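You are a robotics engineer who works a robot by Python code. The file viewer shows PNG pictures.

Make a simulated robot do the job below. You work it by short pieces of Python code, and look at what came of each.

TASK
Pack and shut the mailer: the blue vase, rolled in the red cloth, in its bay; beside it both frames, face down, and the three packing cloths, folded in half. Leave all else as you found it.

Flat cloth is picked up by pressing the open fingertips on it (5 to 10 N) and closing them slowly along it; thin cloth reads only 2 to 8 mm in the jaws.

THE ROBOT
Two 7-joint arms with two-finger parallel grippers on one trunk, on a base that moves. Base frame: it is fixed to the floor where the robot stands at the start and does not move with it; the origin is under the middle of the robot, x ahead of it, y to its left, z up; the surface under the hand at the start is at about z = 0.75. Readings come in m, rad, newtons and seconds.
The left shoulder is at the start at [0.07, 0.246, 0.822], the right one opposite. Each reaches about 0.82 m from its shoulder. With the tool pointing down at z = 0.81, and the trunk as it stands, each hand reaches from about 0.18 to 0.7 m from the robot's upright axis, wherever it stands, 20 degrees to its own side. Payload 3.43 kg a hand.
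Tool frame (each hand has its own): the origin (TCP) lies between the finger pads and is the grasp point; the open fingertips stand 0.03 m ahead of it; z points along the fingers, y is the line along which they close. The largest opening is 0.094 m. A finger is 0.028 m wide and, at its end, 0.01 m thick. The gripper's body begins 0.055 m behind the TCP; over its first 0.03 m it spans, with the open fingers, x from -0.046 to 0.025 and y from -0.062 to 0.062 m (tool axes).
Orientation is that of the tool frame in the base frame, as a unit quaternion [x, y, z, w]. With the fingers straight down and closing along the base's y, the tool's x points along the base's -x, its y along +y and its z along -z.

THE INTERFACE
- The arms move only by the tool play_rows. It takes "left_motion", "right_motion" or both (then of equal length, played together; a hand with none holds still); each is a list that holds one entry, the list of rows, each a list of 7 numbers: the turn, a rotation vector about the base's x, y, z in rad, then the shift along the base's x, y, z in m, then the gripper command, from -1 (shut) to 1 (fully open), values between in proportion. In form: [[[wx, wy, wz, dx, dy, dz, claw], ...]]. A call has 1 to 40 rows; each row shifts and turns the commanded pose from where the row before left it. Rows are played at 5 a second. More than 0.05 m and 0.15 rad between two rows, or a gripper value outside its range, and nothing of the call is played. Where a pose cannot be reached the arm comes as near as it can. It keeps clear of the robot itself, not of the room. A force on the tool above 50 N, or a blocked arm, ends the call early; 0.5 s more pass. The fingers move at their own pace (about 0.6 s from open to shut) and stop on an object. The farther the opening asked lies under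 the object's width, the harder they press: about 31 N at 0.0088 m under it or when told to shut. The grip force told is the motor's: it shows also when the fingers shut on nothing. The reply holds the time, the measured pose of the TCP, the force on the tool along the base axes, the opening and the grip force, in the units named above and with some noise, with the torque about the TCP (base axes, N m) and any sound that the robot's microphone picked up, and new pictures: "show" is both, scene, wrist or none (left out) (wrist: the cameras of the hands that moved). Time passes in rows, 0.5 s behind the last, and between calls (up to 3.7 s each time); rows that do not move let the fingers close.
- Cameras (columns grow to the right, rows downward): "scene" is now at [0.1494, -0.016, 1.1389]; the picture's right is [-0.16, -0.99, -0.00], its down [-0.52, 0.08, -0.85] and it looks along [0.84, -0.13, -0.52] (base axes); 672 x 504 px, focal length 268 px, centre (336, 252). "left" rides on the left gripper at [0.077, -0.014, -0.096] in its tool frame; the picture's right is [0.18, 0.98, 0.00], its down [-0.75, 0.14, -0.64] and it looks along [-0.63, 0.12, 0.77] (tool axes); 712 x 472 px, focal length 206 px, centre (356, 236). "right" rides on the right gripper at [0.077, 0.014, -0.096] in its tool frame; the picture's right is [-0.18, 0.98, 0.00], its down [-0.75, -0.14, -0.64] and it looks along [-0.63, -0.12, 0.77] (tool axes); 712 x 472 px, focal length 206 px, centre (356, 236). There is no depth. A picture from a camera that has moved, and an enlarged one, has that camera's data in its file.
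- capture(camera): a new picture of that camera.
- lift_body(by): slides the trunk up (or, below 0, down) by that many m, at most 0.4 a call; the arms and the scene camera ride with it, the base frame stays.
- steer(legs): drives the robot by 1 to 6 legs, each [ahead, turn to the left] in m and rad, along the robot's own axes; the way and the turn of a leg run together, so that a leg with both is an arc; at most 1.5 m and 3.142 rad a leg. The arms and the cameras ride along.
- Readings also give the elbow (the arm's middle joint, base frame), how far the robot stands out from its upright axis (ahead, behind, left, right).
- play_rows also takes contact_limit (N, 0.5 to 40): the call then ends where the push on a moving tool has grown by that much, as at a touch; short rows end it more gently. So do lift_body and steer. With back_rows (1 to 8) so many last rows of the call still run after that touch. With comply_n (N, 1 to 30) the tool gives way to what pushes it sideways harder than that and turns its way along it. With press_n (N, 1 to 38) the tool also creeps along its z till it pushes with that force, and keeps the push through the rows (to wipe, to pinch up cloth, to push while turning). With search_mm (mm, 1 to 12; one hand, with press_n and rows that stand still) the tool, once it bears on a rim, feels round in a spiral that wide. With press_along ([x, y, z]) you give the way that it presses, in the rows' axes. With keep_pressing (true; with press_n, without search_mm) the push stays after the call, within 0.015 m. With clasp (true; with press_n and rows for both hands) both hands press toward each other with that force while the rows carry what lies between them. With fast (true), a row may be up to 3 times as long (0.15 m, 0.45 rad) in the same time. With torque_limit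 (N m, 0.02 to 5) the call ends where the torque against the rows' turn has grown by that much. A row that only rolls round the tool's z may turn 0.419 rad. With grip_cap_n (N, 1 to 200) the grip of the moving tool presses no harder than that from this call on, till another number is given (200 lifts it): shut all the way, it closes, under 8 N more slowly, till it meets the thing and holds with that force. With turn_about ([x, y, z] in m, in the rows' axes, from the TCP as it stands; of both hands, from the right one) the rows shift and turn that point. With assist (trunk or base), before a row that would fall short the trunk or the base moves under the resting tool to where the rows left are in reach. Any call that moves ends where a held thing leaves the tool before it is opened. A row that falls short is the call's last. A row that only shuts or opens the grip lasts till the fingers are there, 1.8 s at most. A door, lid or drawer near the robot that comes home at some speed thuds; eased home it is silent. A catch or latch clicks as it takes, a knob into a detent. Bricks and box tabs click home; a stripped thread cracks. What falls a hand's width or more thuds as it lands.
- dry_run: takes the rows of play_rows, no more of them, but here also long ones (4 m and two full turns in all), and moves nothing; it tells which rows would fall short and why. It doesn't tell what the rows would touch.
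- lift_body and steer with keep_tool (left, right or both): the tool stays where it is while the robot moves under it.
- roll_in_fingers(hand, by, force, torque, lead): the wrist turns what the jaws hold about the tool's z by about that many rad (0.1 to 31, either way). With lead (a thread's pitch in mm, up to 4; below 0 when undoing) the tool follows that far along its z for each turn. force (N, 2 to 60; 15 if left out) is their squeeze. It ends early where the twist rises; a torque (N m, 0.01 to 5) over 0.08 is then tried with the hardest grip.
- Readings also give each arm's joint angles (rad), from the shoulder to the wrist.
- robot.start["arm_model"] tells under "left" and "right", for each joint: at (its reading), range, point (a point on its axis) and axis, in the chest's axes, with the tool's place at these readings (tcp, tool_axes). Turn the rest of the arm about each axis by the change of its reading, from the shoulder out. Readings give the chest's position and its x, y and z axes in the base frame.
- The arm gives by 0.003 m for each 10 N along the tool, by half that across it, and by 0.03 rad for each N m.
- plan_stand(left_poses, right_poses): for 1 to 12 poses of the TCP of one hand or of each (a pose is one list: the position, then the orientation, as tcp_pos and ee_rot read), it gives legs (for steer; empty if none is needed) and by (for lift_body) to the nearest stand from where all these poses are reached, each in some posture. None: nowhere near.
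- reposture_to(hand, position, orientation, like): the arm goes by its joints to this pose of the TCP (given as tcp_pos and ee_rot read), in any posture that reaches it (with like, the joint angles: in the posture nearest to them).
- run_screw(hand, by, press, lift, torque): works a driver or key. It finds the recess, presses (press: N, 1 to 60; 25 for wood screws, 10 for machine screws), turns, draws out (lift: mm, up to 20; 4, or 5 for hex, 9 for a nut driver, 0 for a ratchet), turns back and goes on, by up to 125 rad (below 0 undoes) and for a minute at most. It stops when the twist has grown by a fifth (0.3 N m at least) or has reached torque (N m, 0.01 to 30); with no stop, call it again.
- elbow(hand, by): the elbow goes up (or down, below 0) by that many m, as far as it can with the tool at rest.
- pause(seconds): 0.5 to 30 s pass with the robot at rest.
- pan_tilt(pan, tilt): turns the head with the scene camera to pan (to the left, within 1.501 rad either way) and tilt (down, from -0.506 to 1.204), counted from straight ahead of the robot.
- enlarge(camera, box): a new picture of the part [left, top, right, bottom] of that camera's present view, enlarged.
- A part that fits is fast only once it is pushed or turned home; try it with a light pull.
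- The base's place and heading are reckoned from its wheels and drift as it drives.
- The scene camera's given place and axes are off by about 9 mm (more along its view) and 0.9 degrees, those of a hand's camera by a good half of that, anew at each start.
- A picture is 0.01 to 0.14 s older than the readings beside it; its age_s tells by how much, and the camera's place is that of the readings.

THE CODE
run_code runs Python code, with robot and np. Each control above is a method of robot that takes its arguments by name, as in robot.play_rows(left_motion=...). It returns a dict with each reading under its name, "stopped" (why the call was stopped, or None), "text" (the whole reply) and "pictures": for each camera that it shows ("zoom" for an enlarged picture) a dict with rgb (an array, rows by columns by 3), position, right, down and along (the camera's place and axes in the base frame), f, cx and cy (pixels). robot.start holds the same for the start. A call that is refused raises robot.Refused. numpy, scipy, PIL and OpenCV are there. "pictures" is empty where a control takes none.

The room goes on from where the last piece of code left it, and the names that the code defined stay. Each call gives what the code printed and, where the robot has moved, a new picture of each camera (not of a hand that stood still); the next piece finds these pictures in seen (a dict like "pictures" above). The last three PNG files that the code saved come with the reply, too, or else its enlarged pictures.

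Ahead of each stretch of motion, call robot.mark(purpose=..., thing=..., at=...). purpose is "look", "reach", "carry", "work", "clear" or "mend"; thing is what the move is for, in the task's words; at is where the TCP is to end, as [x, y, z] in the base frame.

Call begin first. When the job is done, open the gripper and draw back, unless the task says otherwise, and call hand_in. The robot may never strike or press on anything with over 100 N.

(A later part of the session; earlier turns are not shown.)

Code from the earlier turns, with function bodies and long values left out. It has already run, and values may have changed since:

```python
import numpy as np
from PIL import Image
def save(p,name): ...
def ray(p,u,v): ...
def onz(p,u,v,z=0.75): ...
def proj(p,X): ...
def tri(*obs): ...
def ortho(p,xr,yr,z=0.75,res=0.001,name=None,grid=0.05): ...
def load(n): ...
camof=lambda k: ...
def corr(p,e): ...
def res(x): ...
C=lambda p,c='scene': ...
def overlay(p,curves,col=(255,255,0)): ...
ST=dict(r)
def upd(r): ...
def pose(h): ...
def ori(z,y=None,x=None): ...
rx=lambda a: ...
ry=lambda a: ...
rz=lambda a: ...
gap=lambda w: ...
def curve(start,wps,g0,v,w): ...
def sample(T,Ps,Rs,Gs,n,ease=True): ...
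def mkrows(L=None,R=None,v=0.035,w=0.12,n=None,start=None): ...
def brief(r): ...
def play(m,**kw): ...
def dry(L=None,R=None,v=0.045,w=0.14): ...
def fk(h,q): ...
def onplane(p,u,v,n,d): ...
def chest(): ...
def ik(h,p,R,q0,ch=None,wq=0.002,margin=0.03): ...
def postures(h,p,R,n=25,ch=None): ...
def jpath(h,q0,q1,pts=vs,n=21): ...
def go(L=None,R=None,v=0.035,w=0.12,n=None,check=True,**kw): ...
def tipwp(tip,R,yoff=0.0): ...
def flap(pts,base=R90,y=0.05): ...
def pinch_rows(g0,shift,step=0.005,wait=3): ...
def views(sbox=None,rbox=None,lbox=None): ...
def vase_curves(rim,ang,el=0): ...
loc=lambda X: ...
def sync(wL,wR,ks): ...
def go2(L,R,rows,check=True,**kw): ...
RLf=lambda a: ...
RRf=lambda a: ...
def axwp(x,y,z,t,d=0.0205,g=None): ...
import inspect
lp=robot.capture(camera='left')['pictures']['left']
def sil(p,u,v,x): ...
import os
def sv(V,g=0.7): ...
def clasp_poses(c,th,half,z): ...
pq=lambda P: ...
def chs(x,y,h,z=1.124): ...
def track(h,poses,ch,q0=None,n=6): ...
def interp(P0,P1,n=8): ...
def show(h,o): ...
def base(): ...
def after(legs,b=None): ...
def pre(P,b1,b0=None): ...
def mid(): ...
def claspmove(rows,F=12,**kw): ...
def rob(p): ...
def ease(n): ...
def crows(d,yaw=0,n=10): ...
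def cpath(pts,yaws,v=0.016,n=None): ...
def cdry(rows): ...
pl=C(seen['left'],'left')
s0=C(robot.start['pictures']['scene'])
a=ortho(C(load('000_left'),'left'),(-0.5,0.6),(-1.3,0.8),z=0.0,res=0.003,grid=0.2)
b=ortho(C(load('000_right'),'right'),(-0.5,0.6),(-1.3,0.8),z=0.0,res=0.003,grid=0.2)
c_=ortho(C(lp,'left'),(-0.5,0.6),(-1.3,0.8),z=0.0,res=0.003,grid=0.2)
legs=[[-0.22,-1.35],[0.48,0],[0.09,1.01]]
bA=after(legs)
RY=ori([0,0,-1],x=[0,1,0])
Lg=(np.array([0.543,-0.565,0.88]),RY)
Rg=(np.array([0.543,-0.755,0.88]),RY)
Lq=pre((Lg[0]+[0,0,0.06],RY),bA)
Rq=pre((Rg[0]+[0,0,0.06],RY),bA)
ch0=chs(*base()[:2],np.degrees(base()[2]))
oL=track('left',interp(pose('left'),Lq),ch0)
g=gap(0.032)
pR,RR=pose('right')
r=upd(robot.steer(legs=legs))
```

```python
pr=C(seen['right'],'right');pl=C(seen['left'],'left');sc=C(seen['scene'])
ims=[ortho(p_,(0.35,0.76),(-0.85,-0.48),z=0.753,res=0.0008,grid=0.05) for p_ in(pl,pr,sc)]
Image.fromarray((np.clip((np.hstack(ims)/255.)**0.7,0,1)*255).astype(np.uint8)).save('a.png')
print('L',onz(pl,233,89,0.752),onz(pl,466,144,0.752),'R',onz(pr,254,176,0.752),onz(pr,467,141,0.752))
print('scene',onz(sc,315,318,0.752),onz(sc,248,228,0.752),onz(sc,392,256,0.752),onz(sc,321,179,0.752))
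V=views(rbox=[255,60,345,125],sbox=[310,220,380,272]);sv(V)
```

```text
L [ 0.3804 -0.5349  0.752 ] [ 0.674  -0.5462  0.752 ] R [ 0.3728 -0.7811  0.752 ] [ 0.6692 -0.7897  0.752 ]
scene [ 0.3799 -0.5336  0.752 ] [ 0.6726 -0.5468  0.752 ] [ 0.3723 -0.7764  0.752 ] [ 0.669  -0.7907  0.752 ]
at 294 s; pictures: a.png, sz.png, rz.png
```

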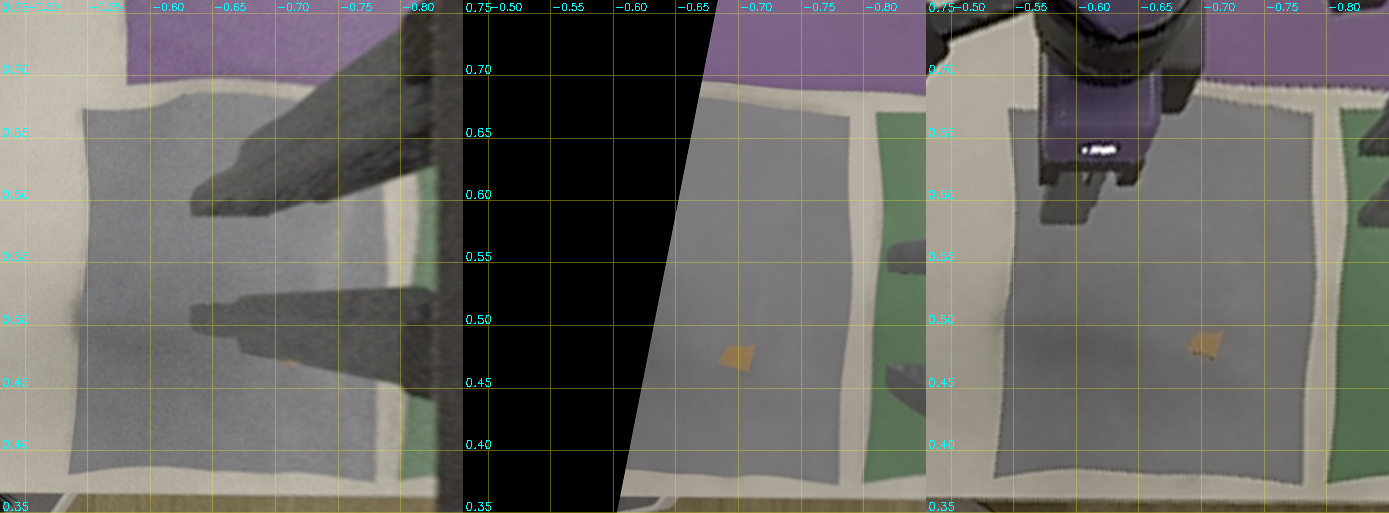

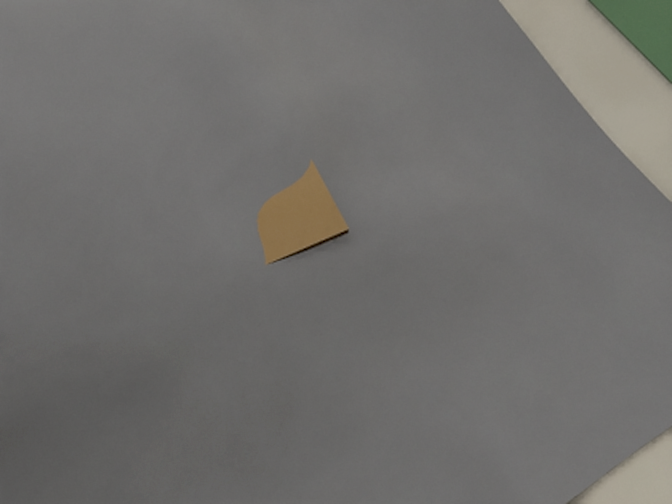

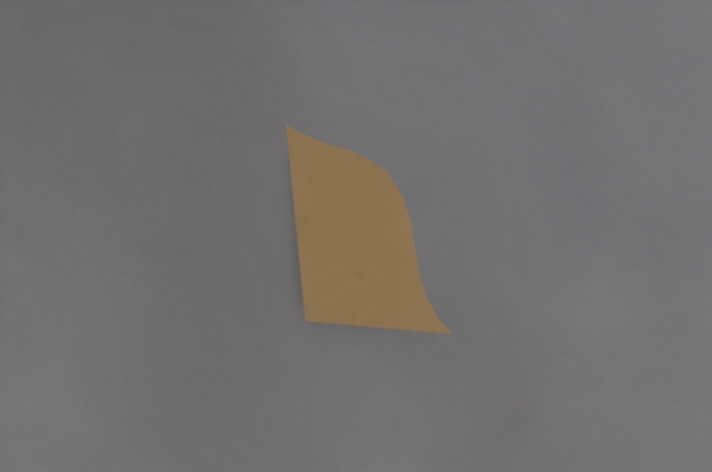

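```python
print(tri((C(V['r'],'right'),306,321),(C(V['s']),349,230)))
RYg=rz(-1.5)*RY
aL=np.array([0.527,-0.5635]);aR=np.array([0.522,-0.764])
robot.mark(purpose='reach',thing='grey packing cloth',at=[0.522,-0.764,0.783])
r=go(L=[(np.r_[aL,0.797],RYg)],R=[(np.r_[aR,0.797],RYg)],v=0.03)
r=go(L=[(np.r_[aL,0.778],RYg)],R=[(np.r_[aR,0.778],RYg)],v=0.004,contact_limit=3.5,grip_cap_n=200)
V=views(rbox=[230,60,490,280],lbox=[230,100,490,280],sbox=[240,170,410,330]);sv(V)
```

```text
(array([ 0.4675, -0.7068,  0.7672]), [8.960927628530716e-05, 8.960927628540595e-05])
t=295.8 stopped=None
 l p=[ 0.5266 -0.5635  0.7971] z=[-0. -0. -1.] y=[ 1.   -0.03 -0.  ] F=[-0.9, -0.3, -0.4] M=[0.01, -0.15, -0.03] gap=0.0308 grip=0.0
 r p=[ 0.5214 -0.7638  0.7969] z=[-0. -0. -1.] y=[ 1.   -0.03 -0.  ] F=[-4.3, 1.2, 5.4] M=[-0.16, -0.51, 0.2] gap=0.0317 grip=0.1 
 left joints allow a turn about the tool's z of: [4.014, -2.967] | right joints allow a turn about the tool's z of: [1.047, -5.585]
t=297.6 stopped=stopped in row 6 (left hand): the force on the tool changed by as much as was asked; the commanded pose now lies on the row's line, as far along as the tool got
 l p=[ 0.5267 -0.5631  0.7831] z=[ 0. -0. -1.] y=[ 1.   -0.03  0.  ] F=[-0.3, 0.1, 1.6] M=[0.01, -0.01, 0.0] gap=0.0307 grip=0.1
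 r p=[ 0.5216 -0.7639  0.7822] z=[-0. -0. -1.] y=[ 1.   -0.03 -0.  ] F=[-0.4, -0.1, 0.0] M=[0.02, -0.06, -0.01] gap=0.0317 grip=0.0 
 left joints allow a turn about the tool's z of: [4.014, -2.793] | right joints allow a turn about the tool's z of: [0.873, -5.585] | heard: thud | stopped in row 6 (left hand): the force on the tool changed by as much as was asked; the commanded pose now lies on the row's line, as far along as the tool got
at 298 s; pictures: scene, right, left, sz.png, rz.png, lz.png
```

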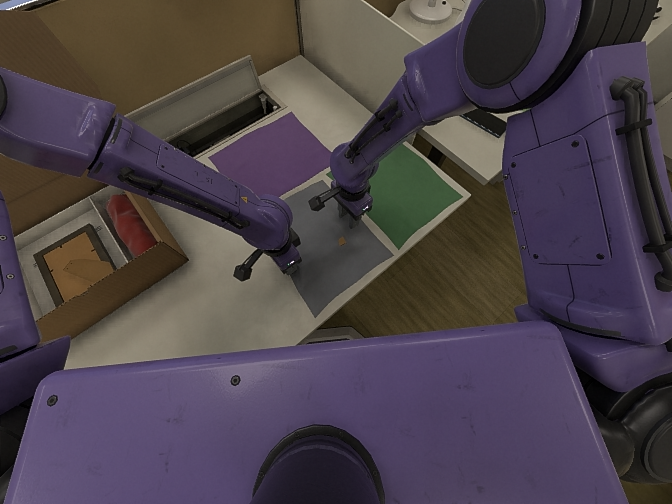

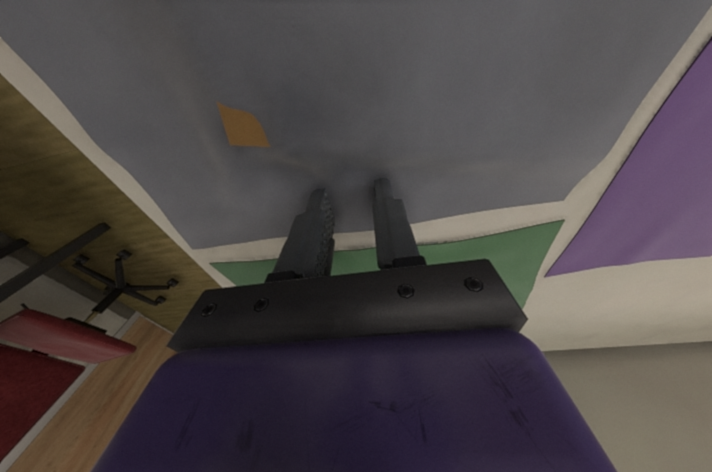

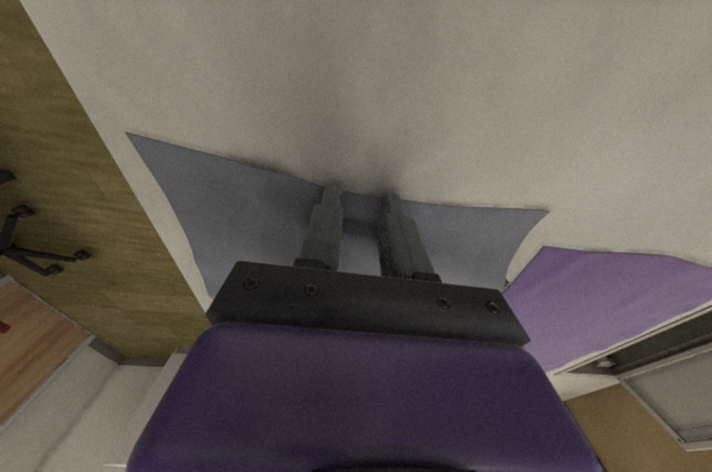

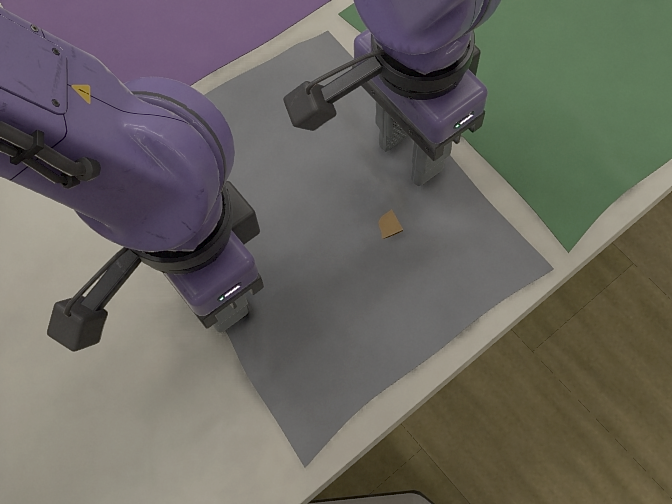

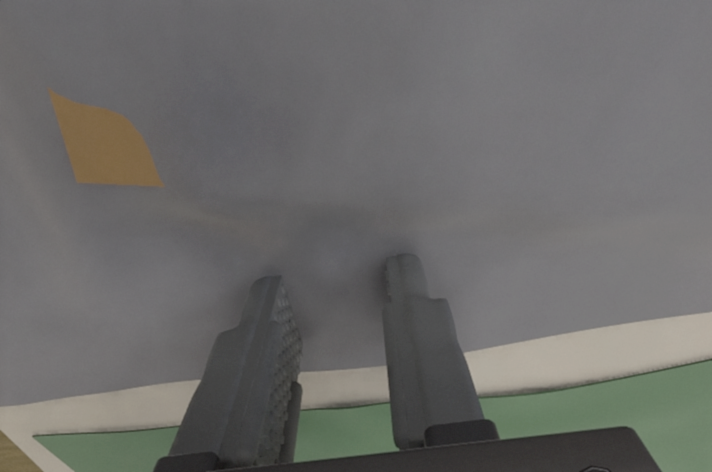

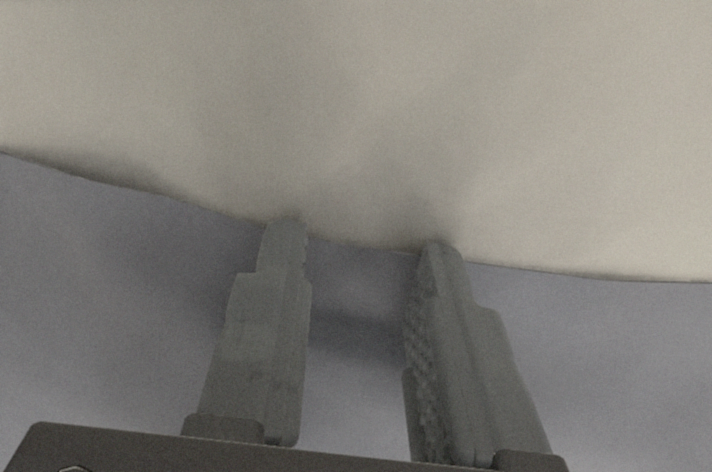

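```python
robot.mark(purpose='work',thing='grey packing cloth',at=[0.509,-0.764,0.783])
rows=pinch_rows(0.032,[-0.012,0,0],wait=3)
r=play({'left_motion':[rows],'right_motion':[rows]},press_n=6.5,press_along=[0,0,-1])
V=views(rbox=[190,60,490,280],lbox=[230,100,490,280],sbox=[240,170,410,330]);sv(V)
```

```text
t=300.0 stopped=None
 l p=[ 0.516  -0.5635  0.7823] z=[ 0.   -0.01 -1.  ] y=[ 1.   -0.03  0.  ] F=[1.2, 0.0, 5.4] M=[-0.09, -0.06, 0.04] gap=0.0023 grip=30.6
 r p=[ 0.5113 -0.763   0.7816] z=[ 0.01  0.   -1.  ] y=[ 1.   -0.03  0.01] F=[1.9, 1.4, 6.3] M=[0.04, -0.06, -0.03] gap=0.0022 grip=30.8 
 left joints allow a turn about the tool's z of: [4.014, -2.618] | right joints allow a turn about the tool's z of: [1.047, -5.585]
at 300 s; pictures: scene, right, left, sz.png, rz.png, lz.png
```

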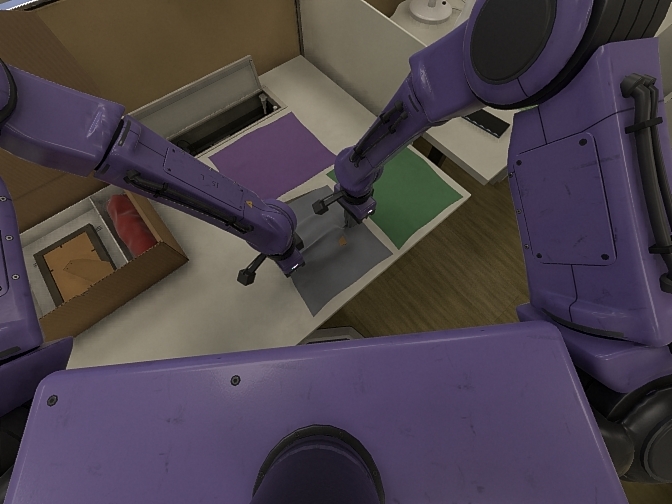

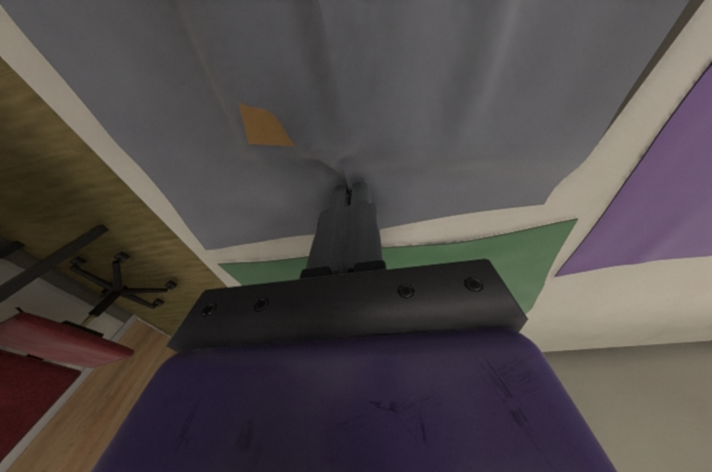

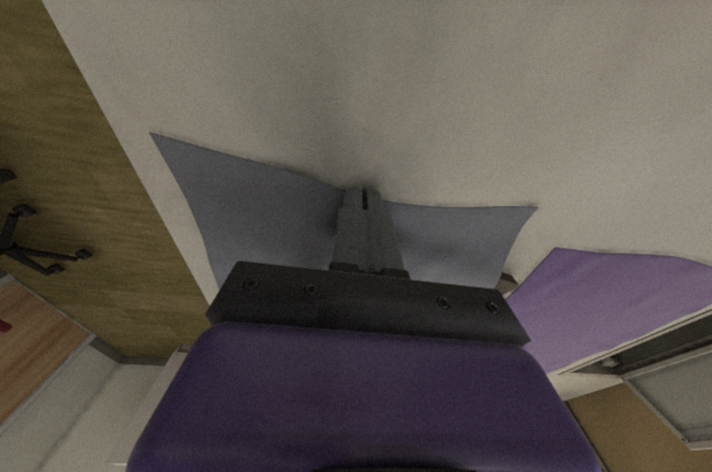

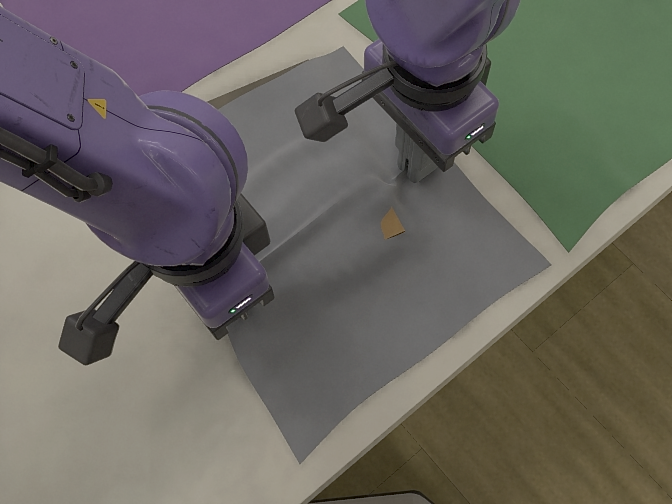

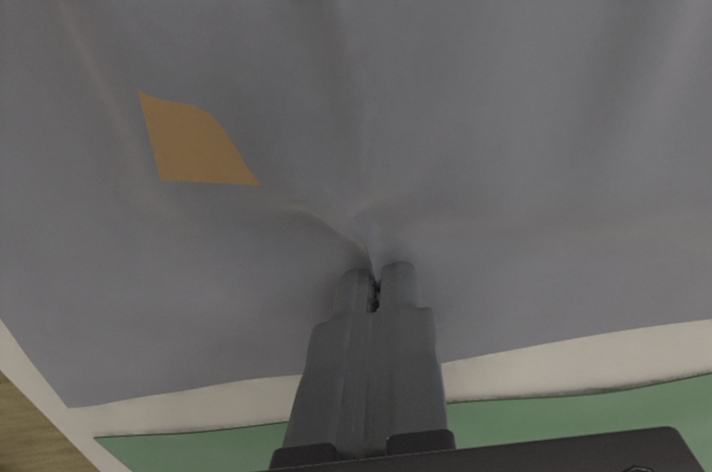

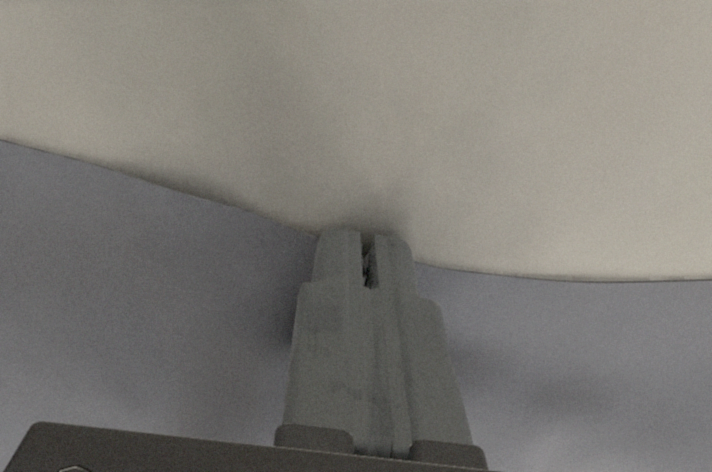

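```python
(pL,RL),(pR,RR)=pose('left'),pose('right')
ds=[[-0.010,-0.002,0.022],[-0.040,-0.008,0.038],[-0.072,-0.018,0.052],[-0.095,-0.026,0.072]]
robot.mark(purpose='carry',thing='grey packing cloth',at=list(map(float,pR+ds[-1])))
r=go2([(pL+d,RYg) for d in ds],[(pR+d,RYg) for d in ds],[3,3,3,3])
V=views(rbox=[150,30,600,330],sbox=[240,170,430,330]);sv(V)
```

```text
t=303.5 stopped=None
 l p=[ 0.4203 -0.5893  0.8519] z=[ 0.  0. -1.] y=[ 1.   -0.03  0.  ] F=[-0.4, -0.3, 0.0] M=[0.02, -0.05, 0.01] gap=0.0023 grip=30.9
 r p=[ 0.4155 -0.7895  0.851 ] z=[-0.01 -0.   -1.  ] y=[ 1.   -0.03 -0.01] F=[0.4, 0.4, -0.5] M=[0.01, -0.01, -0.02] gap=0.0022 grip=30.7 
 left joints allow a turn about the tool's z of: [4.363, -1.571] | right joints allow a turn about the tool's z of: [1.745, -5.585]
at 304 s; pictures: scene, right, left, sz.png, rz.png
```

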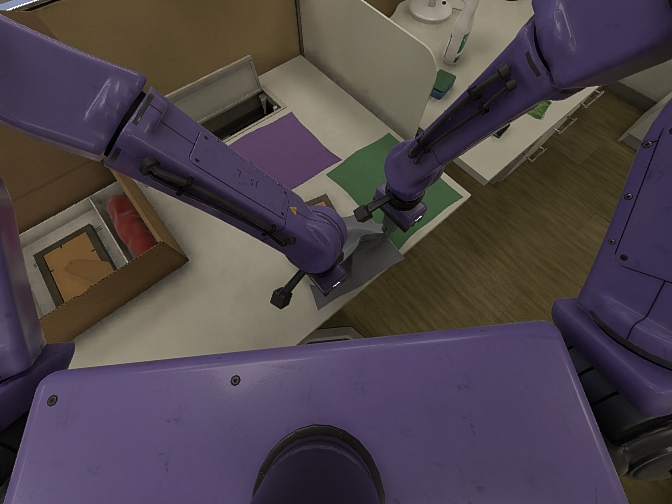

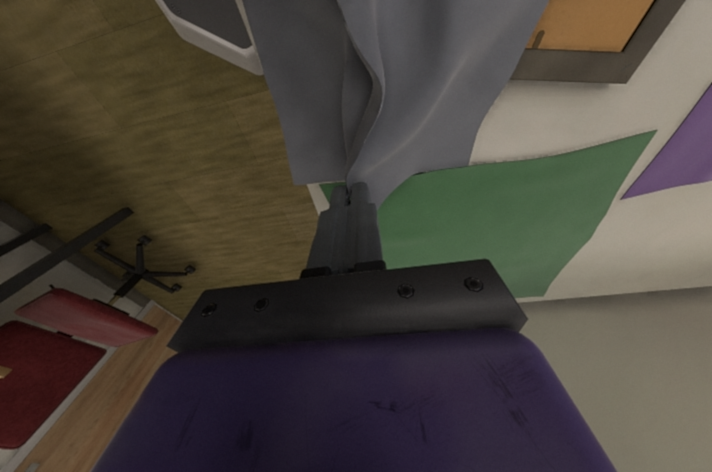

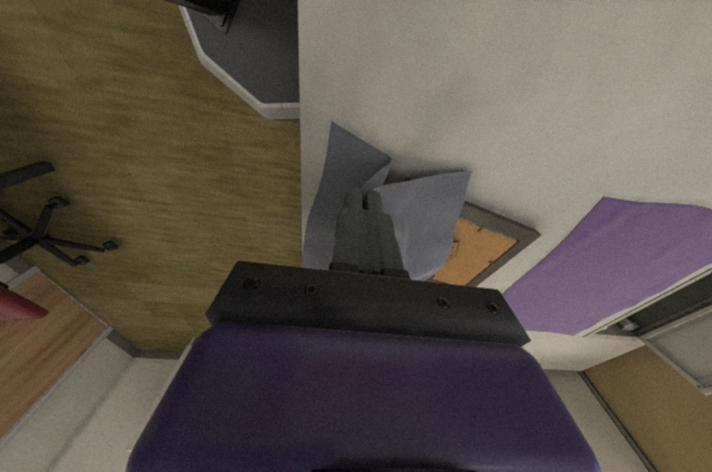

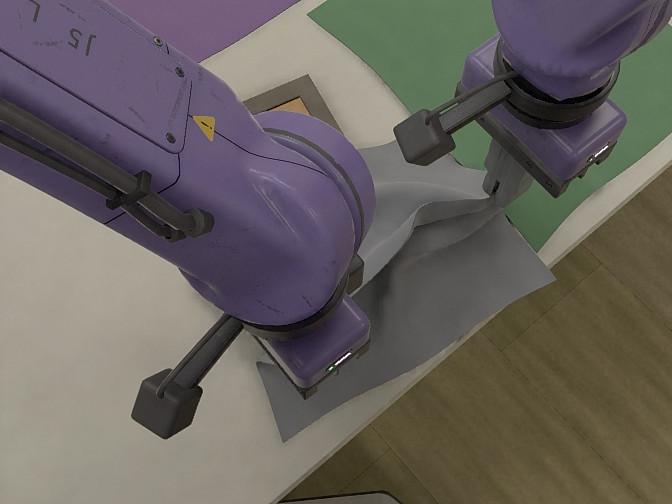

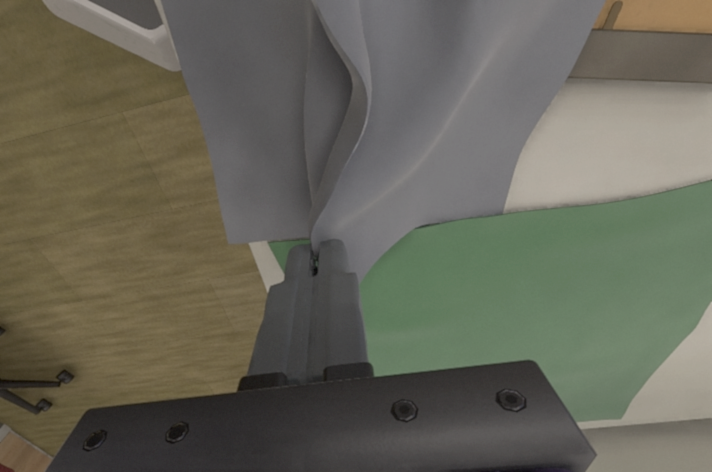

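```python
(pL,RL),(pR,RR)=pose('left'),pose('right')
r=go2([(pL+[0,0.002,0.062],RYg)],[(pR+[0,-0.002,0.062],RYg)],[5])
V=views(rbox=[150,0,650,330],lbox=[230,80,560,300],sbox=[240,170,430,330]);sv(V)
```

```text
t=309.2 stopped=None
 l p=[ 0.4202 -0.5876  0.9134] z=[ 0. -0. -1.] y=[ 1.   -0.03  0.  ] F=[-0.5, -0.6, -0.5] M=[0.02, -0.07, -0.01] gap=0.0023 grip=31.1
 r p=[ 0.4149 -0.7917  0.9127] z=[ 0.  0. -1.] y=[ 1.   -0.03 -0.  ] F=[-0.3, 0.4, -0.7] M=[0.02, -0.09, -0.02] gap=0.0022 grip=30.2 
 left joints allow a turn about the tool's z of: [5.061, -2.967] | right joints allow a turn about the tool's z of: [1.92, -5.76]
at 310 s; pictures: scene, right, left, sz.png, rz.png, lz.png
```

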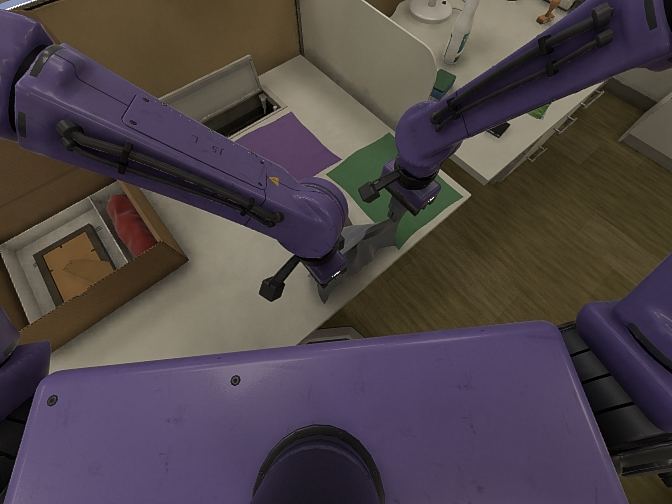

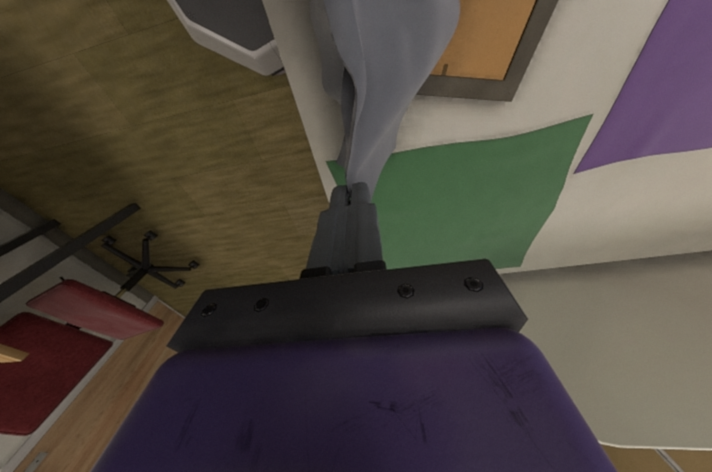

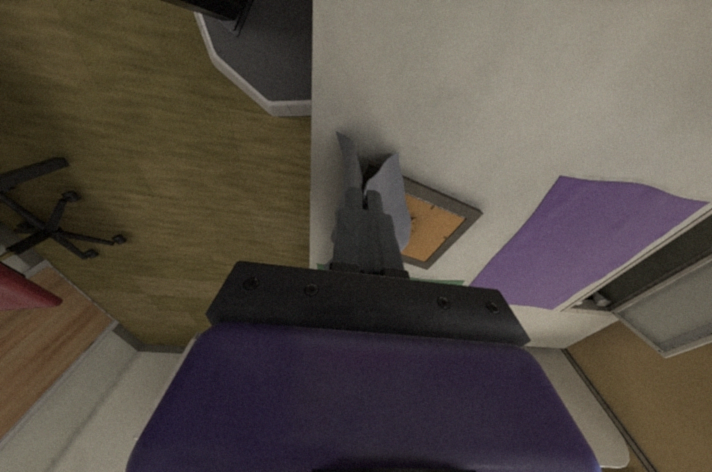

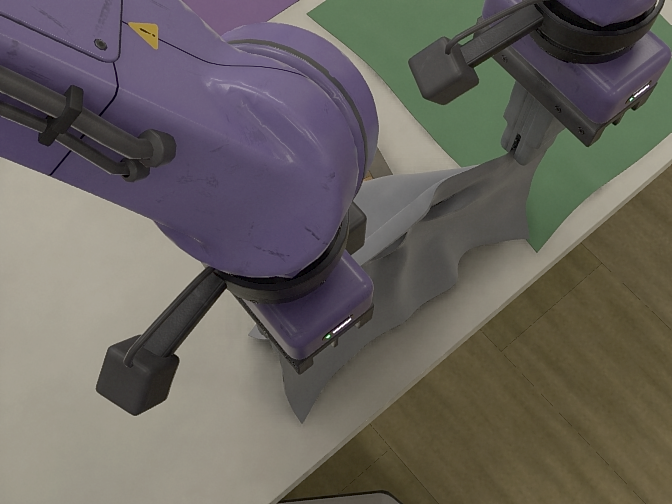

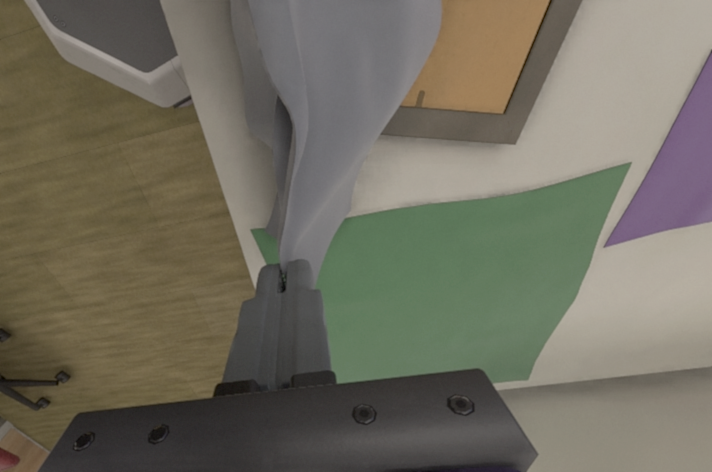

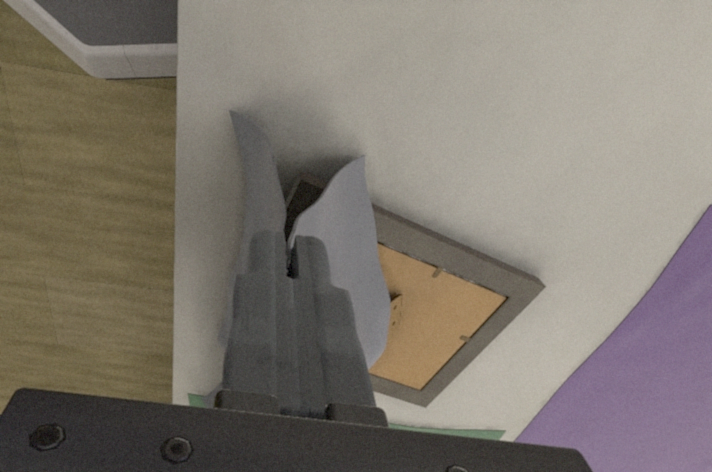

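```python
pl=C(V['l'],'left');pr=C(V['r'],'right');ps=C(V['s'])
print('FL',onz(pl,545,287,0.76),'FR',onz(pl,427,406,0.76),onz(pr,515,145,0.76),'NL',onz(pl,302,180,0.76))
print('FR tri',tri((pl,427,406),(pr,515,145)),'hinge',onz(pl,401,295,0.76),onz(pl,394,330,0.76))
print('ridge',tri((pr,293,120),(ps,440,185)))
V2=views(rbox=[280,0,480,135],lbox=[335,140,445,260],sbox=[330,200,410,280]);sv(V2)
```

```text
FL [ 0.6163 -0.6485  0.76  ] FR [ 0.581  -0.7778  0.76  ] [ 0.5774 -0.7795  0.76  ] NL [ 0.4372 -0.5996  0.76  ]
FR tri (array([ 0.5811, -0.7803,  0.757 ]), [0.001675991622844755, 0.0016759916228445443]) hinge [ 0.5205 -0.669   0.76  ] [ 0.5257 -0.7     0.76  ]
ridge (array([ 0.4276, -0.7249,  0.8829]), [0.0002193223183929575, 0.00021932231839289577])
at 314 s; pictures: sz.png, rz.png, lz.png
```

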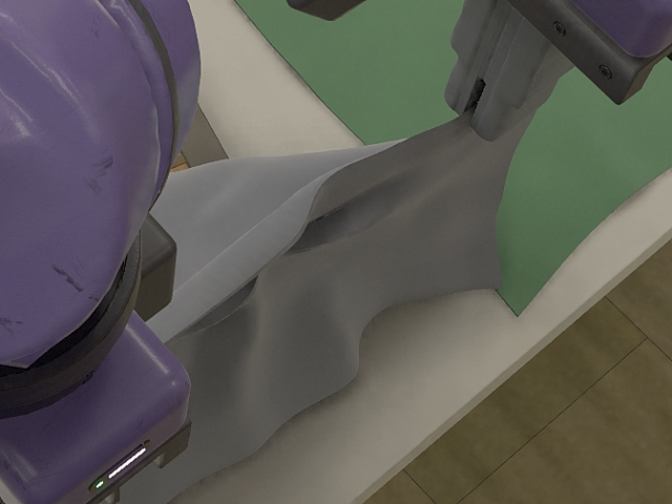

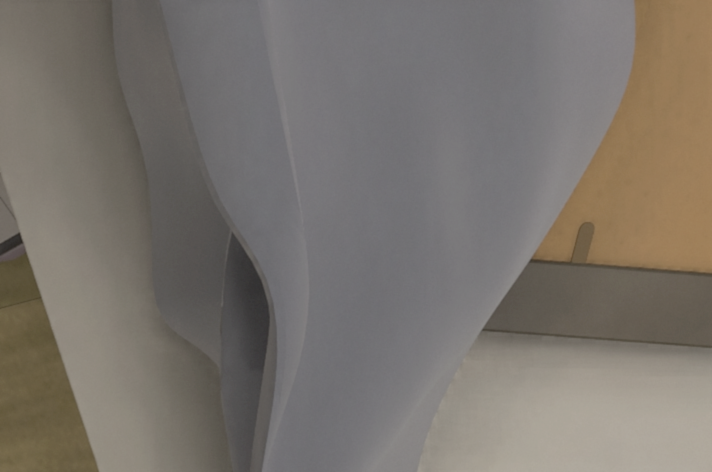

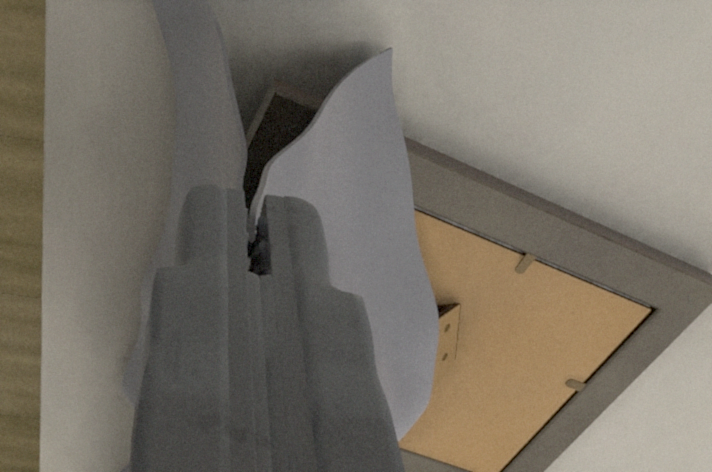

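```python
R15=rz(12)*RY
Lw=[([0.445,-0.605,0.885],RYg),([0.474,-0.636,0.845],RYg),([0.4815,-0.647,0.806],RYg)]
Rw=[([0.392,-0.782,0.868],rz(4)*RY),([0.374,-0.775,0.828],rz(10)*RY),([0.371,-0.773,0.815],R15)]
go2(Lw,Rw,[3,3,3],check='only')
go2(Lw+[Lw[-1]],Rw+[([0.343,-0.803,0.815],R15)],[3,3,3,3],check='only')
```

```text
every row is in reach
every row is in reach
at 317 s; pictures: scene
```

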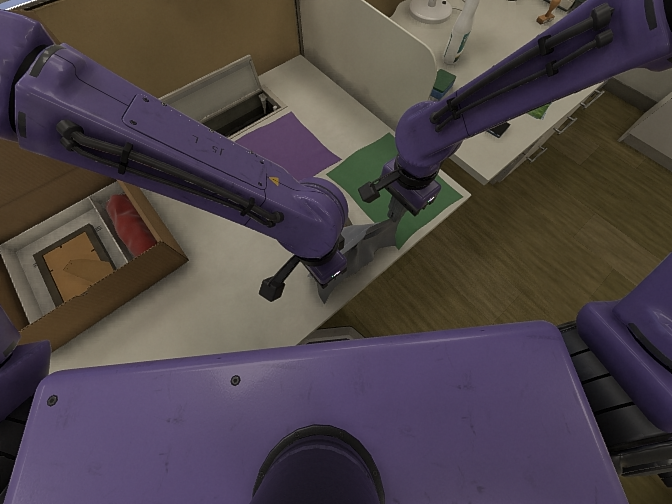

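```python
robot.mark(purpose='mend',thing='grey packing cloth caught on frame 2',at=[0.4815,-0.647,0.792])
r=go2(Lw,Rw,[4,4,4],check=False)
V=views(rbox=[200,0,650,300],lbox=[200,60,560,300],sbox=[260,170,430,310]);sv(V)
```

```text
t=319.5 stopped=None
 l p=[ 0.4814 -0.6471  0.8065] z=[ 0.  0. -1.] y=[ 1.   -0.03 -0.  ] F=[-0.1, -0.2, 0.4] M=[0.03, -0.01, 0.03] gap=0.0023 grip=30.9
 r p=[ 0.3714 -0.7736  0.8158] z=[ 0.  0. -1.] y=[0.98 0.2  0.  ] F=[0.1, -0.2, -0.4] M=[0.05, -0.01, -0.05] gap=0.0022 grip=30.9 
 left joints allow a turn about the tool's z of: [4.189, -1.92] | right joints allow a turn about the tool's z of: [2.618, -5.411]
at 320 s; pictures: scene, right, left, sz.png, rz.png, lz.png
```

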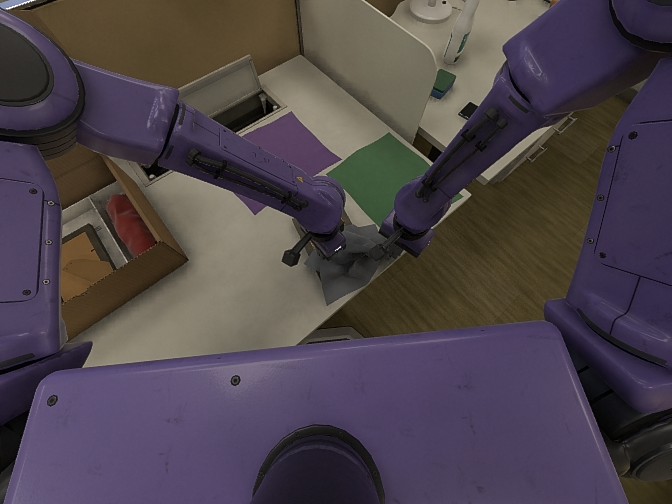

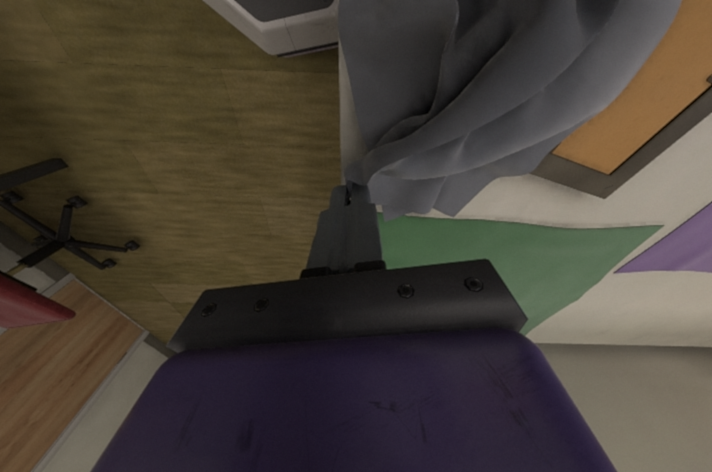

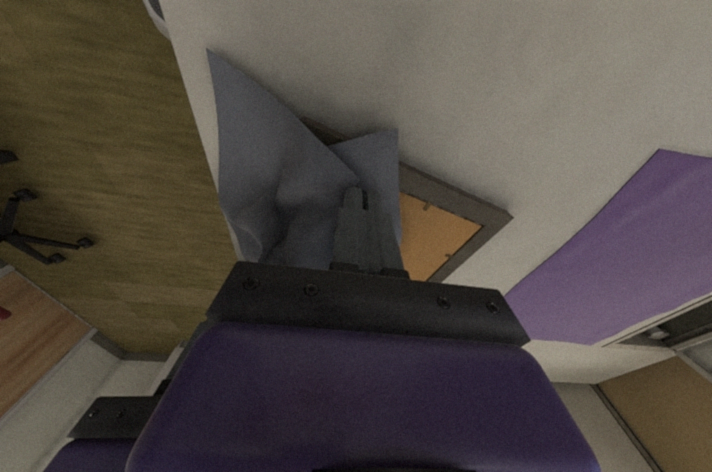

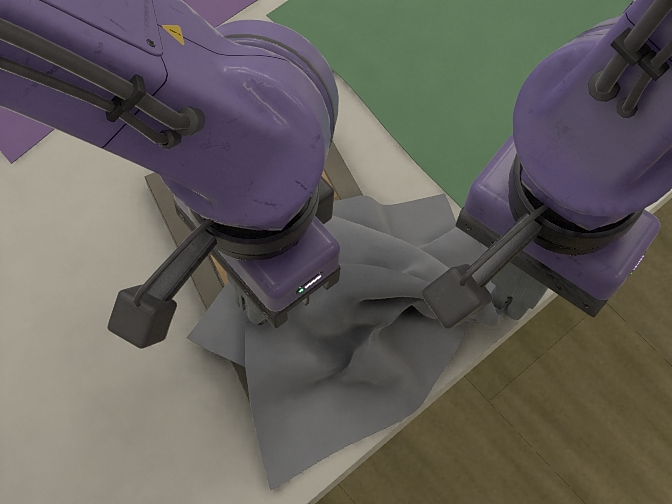

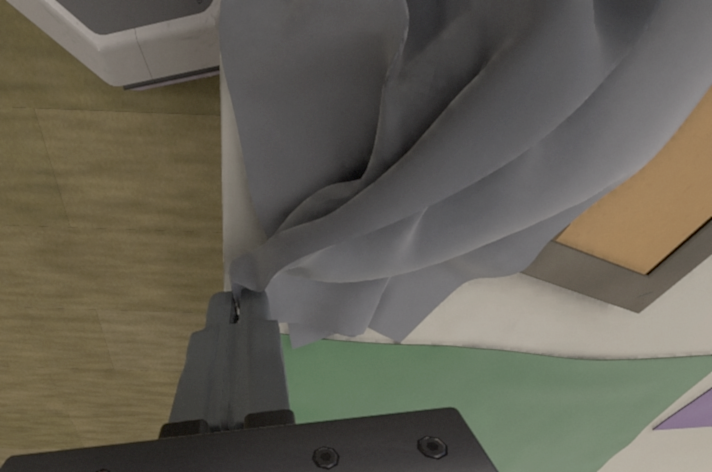

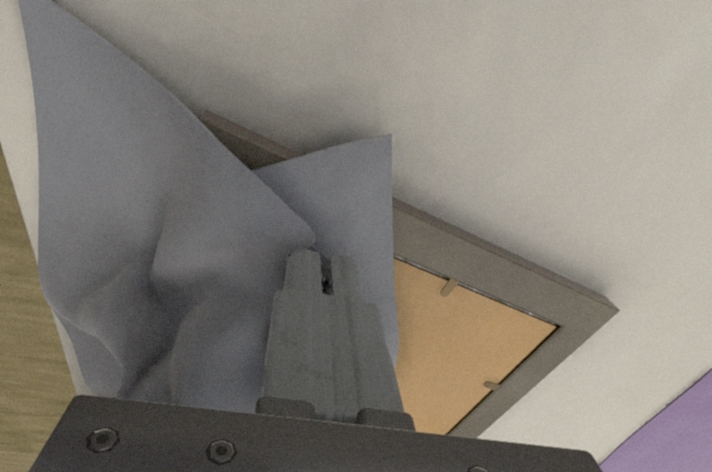

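```python
pl=C(V['l'],'left');pr=C(V['r'],'right')
FL=onz(pl,620,310,0.76);NL=onz(pl,207,110,0.75);FR=onz(pr,638,312,0.76);print(FL,NL,FR)
u_=(FL-NL)[:2];u_/=np.linalg.norm(u_);v_=np.array([-u_[1],u_[0]]);NR=NL[:2]-0.137*v_
q=pose('left')[0][:2]-NR;print('NR',NR,'left in frame',q@u_,q@v_)
tgt=NR+0.055*u_+0.100*v_;print(tgt,'vertex',NR+0.01*u_+0.011*v_)
if np.linalg.norm(tgt-pose('left')[0][:2])<0.012:
    r=go(L=[(np.r_[tgt,0.797],RYg),(np.r_[tgt,0.786],RYg)],v=0.004,contact_limit=4)
```

```text
[ 0.6168 -0.6483  0.76  ] [ 0.437  -0.5987  0.75  ] [ 0.5773 -0.7796  0.76  ]
NR [ 0.4005 -0.7307] left in frame 0.05573330355864871 0.10215265986364619
[ 0.4801 -0.649 ] vertex [ 0.4131 -0.7228]
t=321.5 stopped=stopped in row 6 (left hand): the force on the tool changed by as much as was asked; the commanded pose now lies on the row's line, as far along as the tool got
 l p=[ 0.48   -0.6493  0.7968] z=[-0.  0. -1.] y=[ 1.   -0.03 -0.  ] F=[-0.2, 0.6, 3.1] M=[0.01, 0.0, -0.01] gap=0.0023 grip=30.7
 r p=[ 0.3714 -0.7736  0.8157] z=[ 0.  0. -1.] y=[0.98 0.2  0.  ] F=[-0.2, -0.2, -0.6] M=[0.03, -0.04, -0.05] gap=0.0022 grip=31.3 
 left joints allow a turn about the tool's z of: [4.014, -1.745] | stopped in row 6 (left hand): the force on the tool changed by as much as was asked; the commanded pose now lies on the row's line, as far along as the tool got
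at 322 s; pictures: scene, left
```

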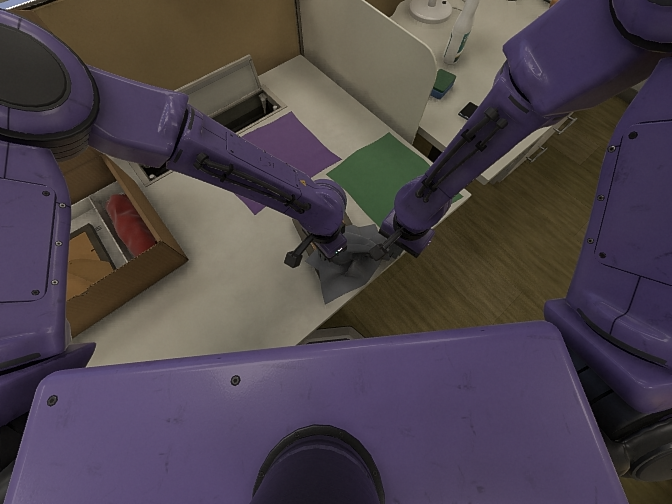

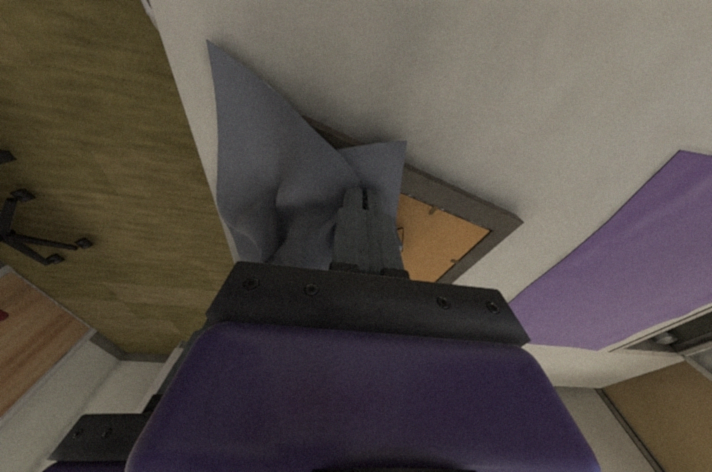

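```python
r=play({'left_motion':[[[0,0,0,0,0,0,-1]]*4]},press_n=22,press_along=[0,0,-1],keep_pressing=True)
pR,RR=pose('right');dirn=np.array([-0.68,-0.733,0])
robot.mark(purpose='mend',thing='grey packing cloth caught on frame 2',at=list(map(float,pR+0.03*dirn)))
log=[]
for i in range(3):
    r=play({'right_motion':[[[0,0,0]+list(map(float,dirn*0.004))+[-1]]*3]},contact_limit=14)
    print('dist',np.linalg.norm(pose('left')[0]-pose('right')[0]))
    if r['stopped'] or np.linalg.norm(r['right_ft_force'])>12: break
V=views(rbox=[200,0,650,300],lbox=[200,60,560,300],sbox=[260,170,430,310]);sv(V)
```

```text
t=322.8 stopped=None
 l p=[ 0.4797 -0.6495  0.7954] z=[-0.  0. -1.] y=[ 1.   -0.03 -0.  ] F=[0.3, 0.0, 21.2] M=[0.15, 0.09, 0.0] gap=0.0023 grip=31.2
 r p=[ 0.3706 -0.7729  0.816 ] z=[ 0.  0. -1.] y=[0.98 0.2  0.  ] F=[0.5, -0.4, -0.8] M=[0.06, 0.05, -0.07] gap=0.0022 grip=31.2 
 left joints allow a turn about the tool's z of: [4.014, -1.745]
t=324.6 stopped=None
 l p=[ 0.4797 -0.6496  0.7954] z=[-0.  0. -1.] y=[ 1.   -0.03 -0.  ] F=[0.7, 0.7, 21.2] M=[0.1, 0.07, 0.0] gap=0.0023 grip=30.7
 r p=[ 0.3629 -0.7818  0.8159] z=[ 0.  0. -1.] y=[0.98 0.2  0.  ] F=[0.6, 0.1, 0.6] M=[0.01, 0.04, -0.03] gap=0.0022 grip=31.0 
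 right joints allow a turn about the tool's z of: [2.793, -5.411]
dist 0.17759315865201572
t=325.8 stopped=None
 l p=[ 0.4801 -0.6495  0.7954] z=[-0.  0. -1.] y=[ 1.   -0.03 -0.  ] F=[1.5, 0.6, 21.4] M=[0.12, 0.03, -0.01] gap=0.0023 grip=31.1
 r p=[ 0.356  -0.791   0.8162] z=[ 0.01  0.   -1.  ] y=[0.98 0.2  0.01] F=[0.6, 0.3, -0.1] M=[0.0, 0.0, -0.05] gap=0.0022 grip=31.0 
 right joints allow a turn about the tool's z of: [2.793, -5.411]
dist 0.189356013899744
t=326.9 stopped=None
 l p=[ 0.4804 -0.6496  0.7954] z=[ 0.  0. -1.] y=[ 1.   -0.03  0.  ] F=[1.9, 0.4, 20.9] M=[0.14, 0.05, -0.03] gap=0.0023 grip=30.5
 r p=[ 0.3481 -0.7992  0.8162] z=[ 0.01  0.   -1.  ] y=[0.98 0.2  0.01] F=[0.8, 0.9, -0.6] M=[0.01, -0.07, -0.06] gap=0.0022 grip=30.7 
 right joints allow a turn about the tool's z of: [2.967, -5.236]
dist 0.20078866999908143
at 327 s; pictures: scene, right, sz.png, rz.png, lz.png
```

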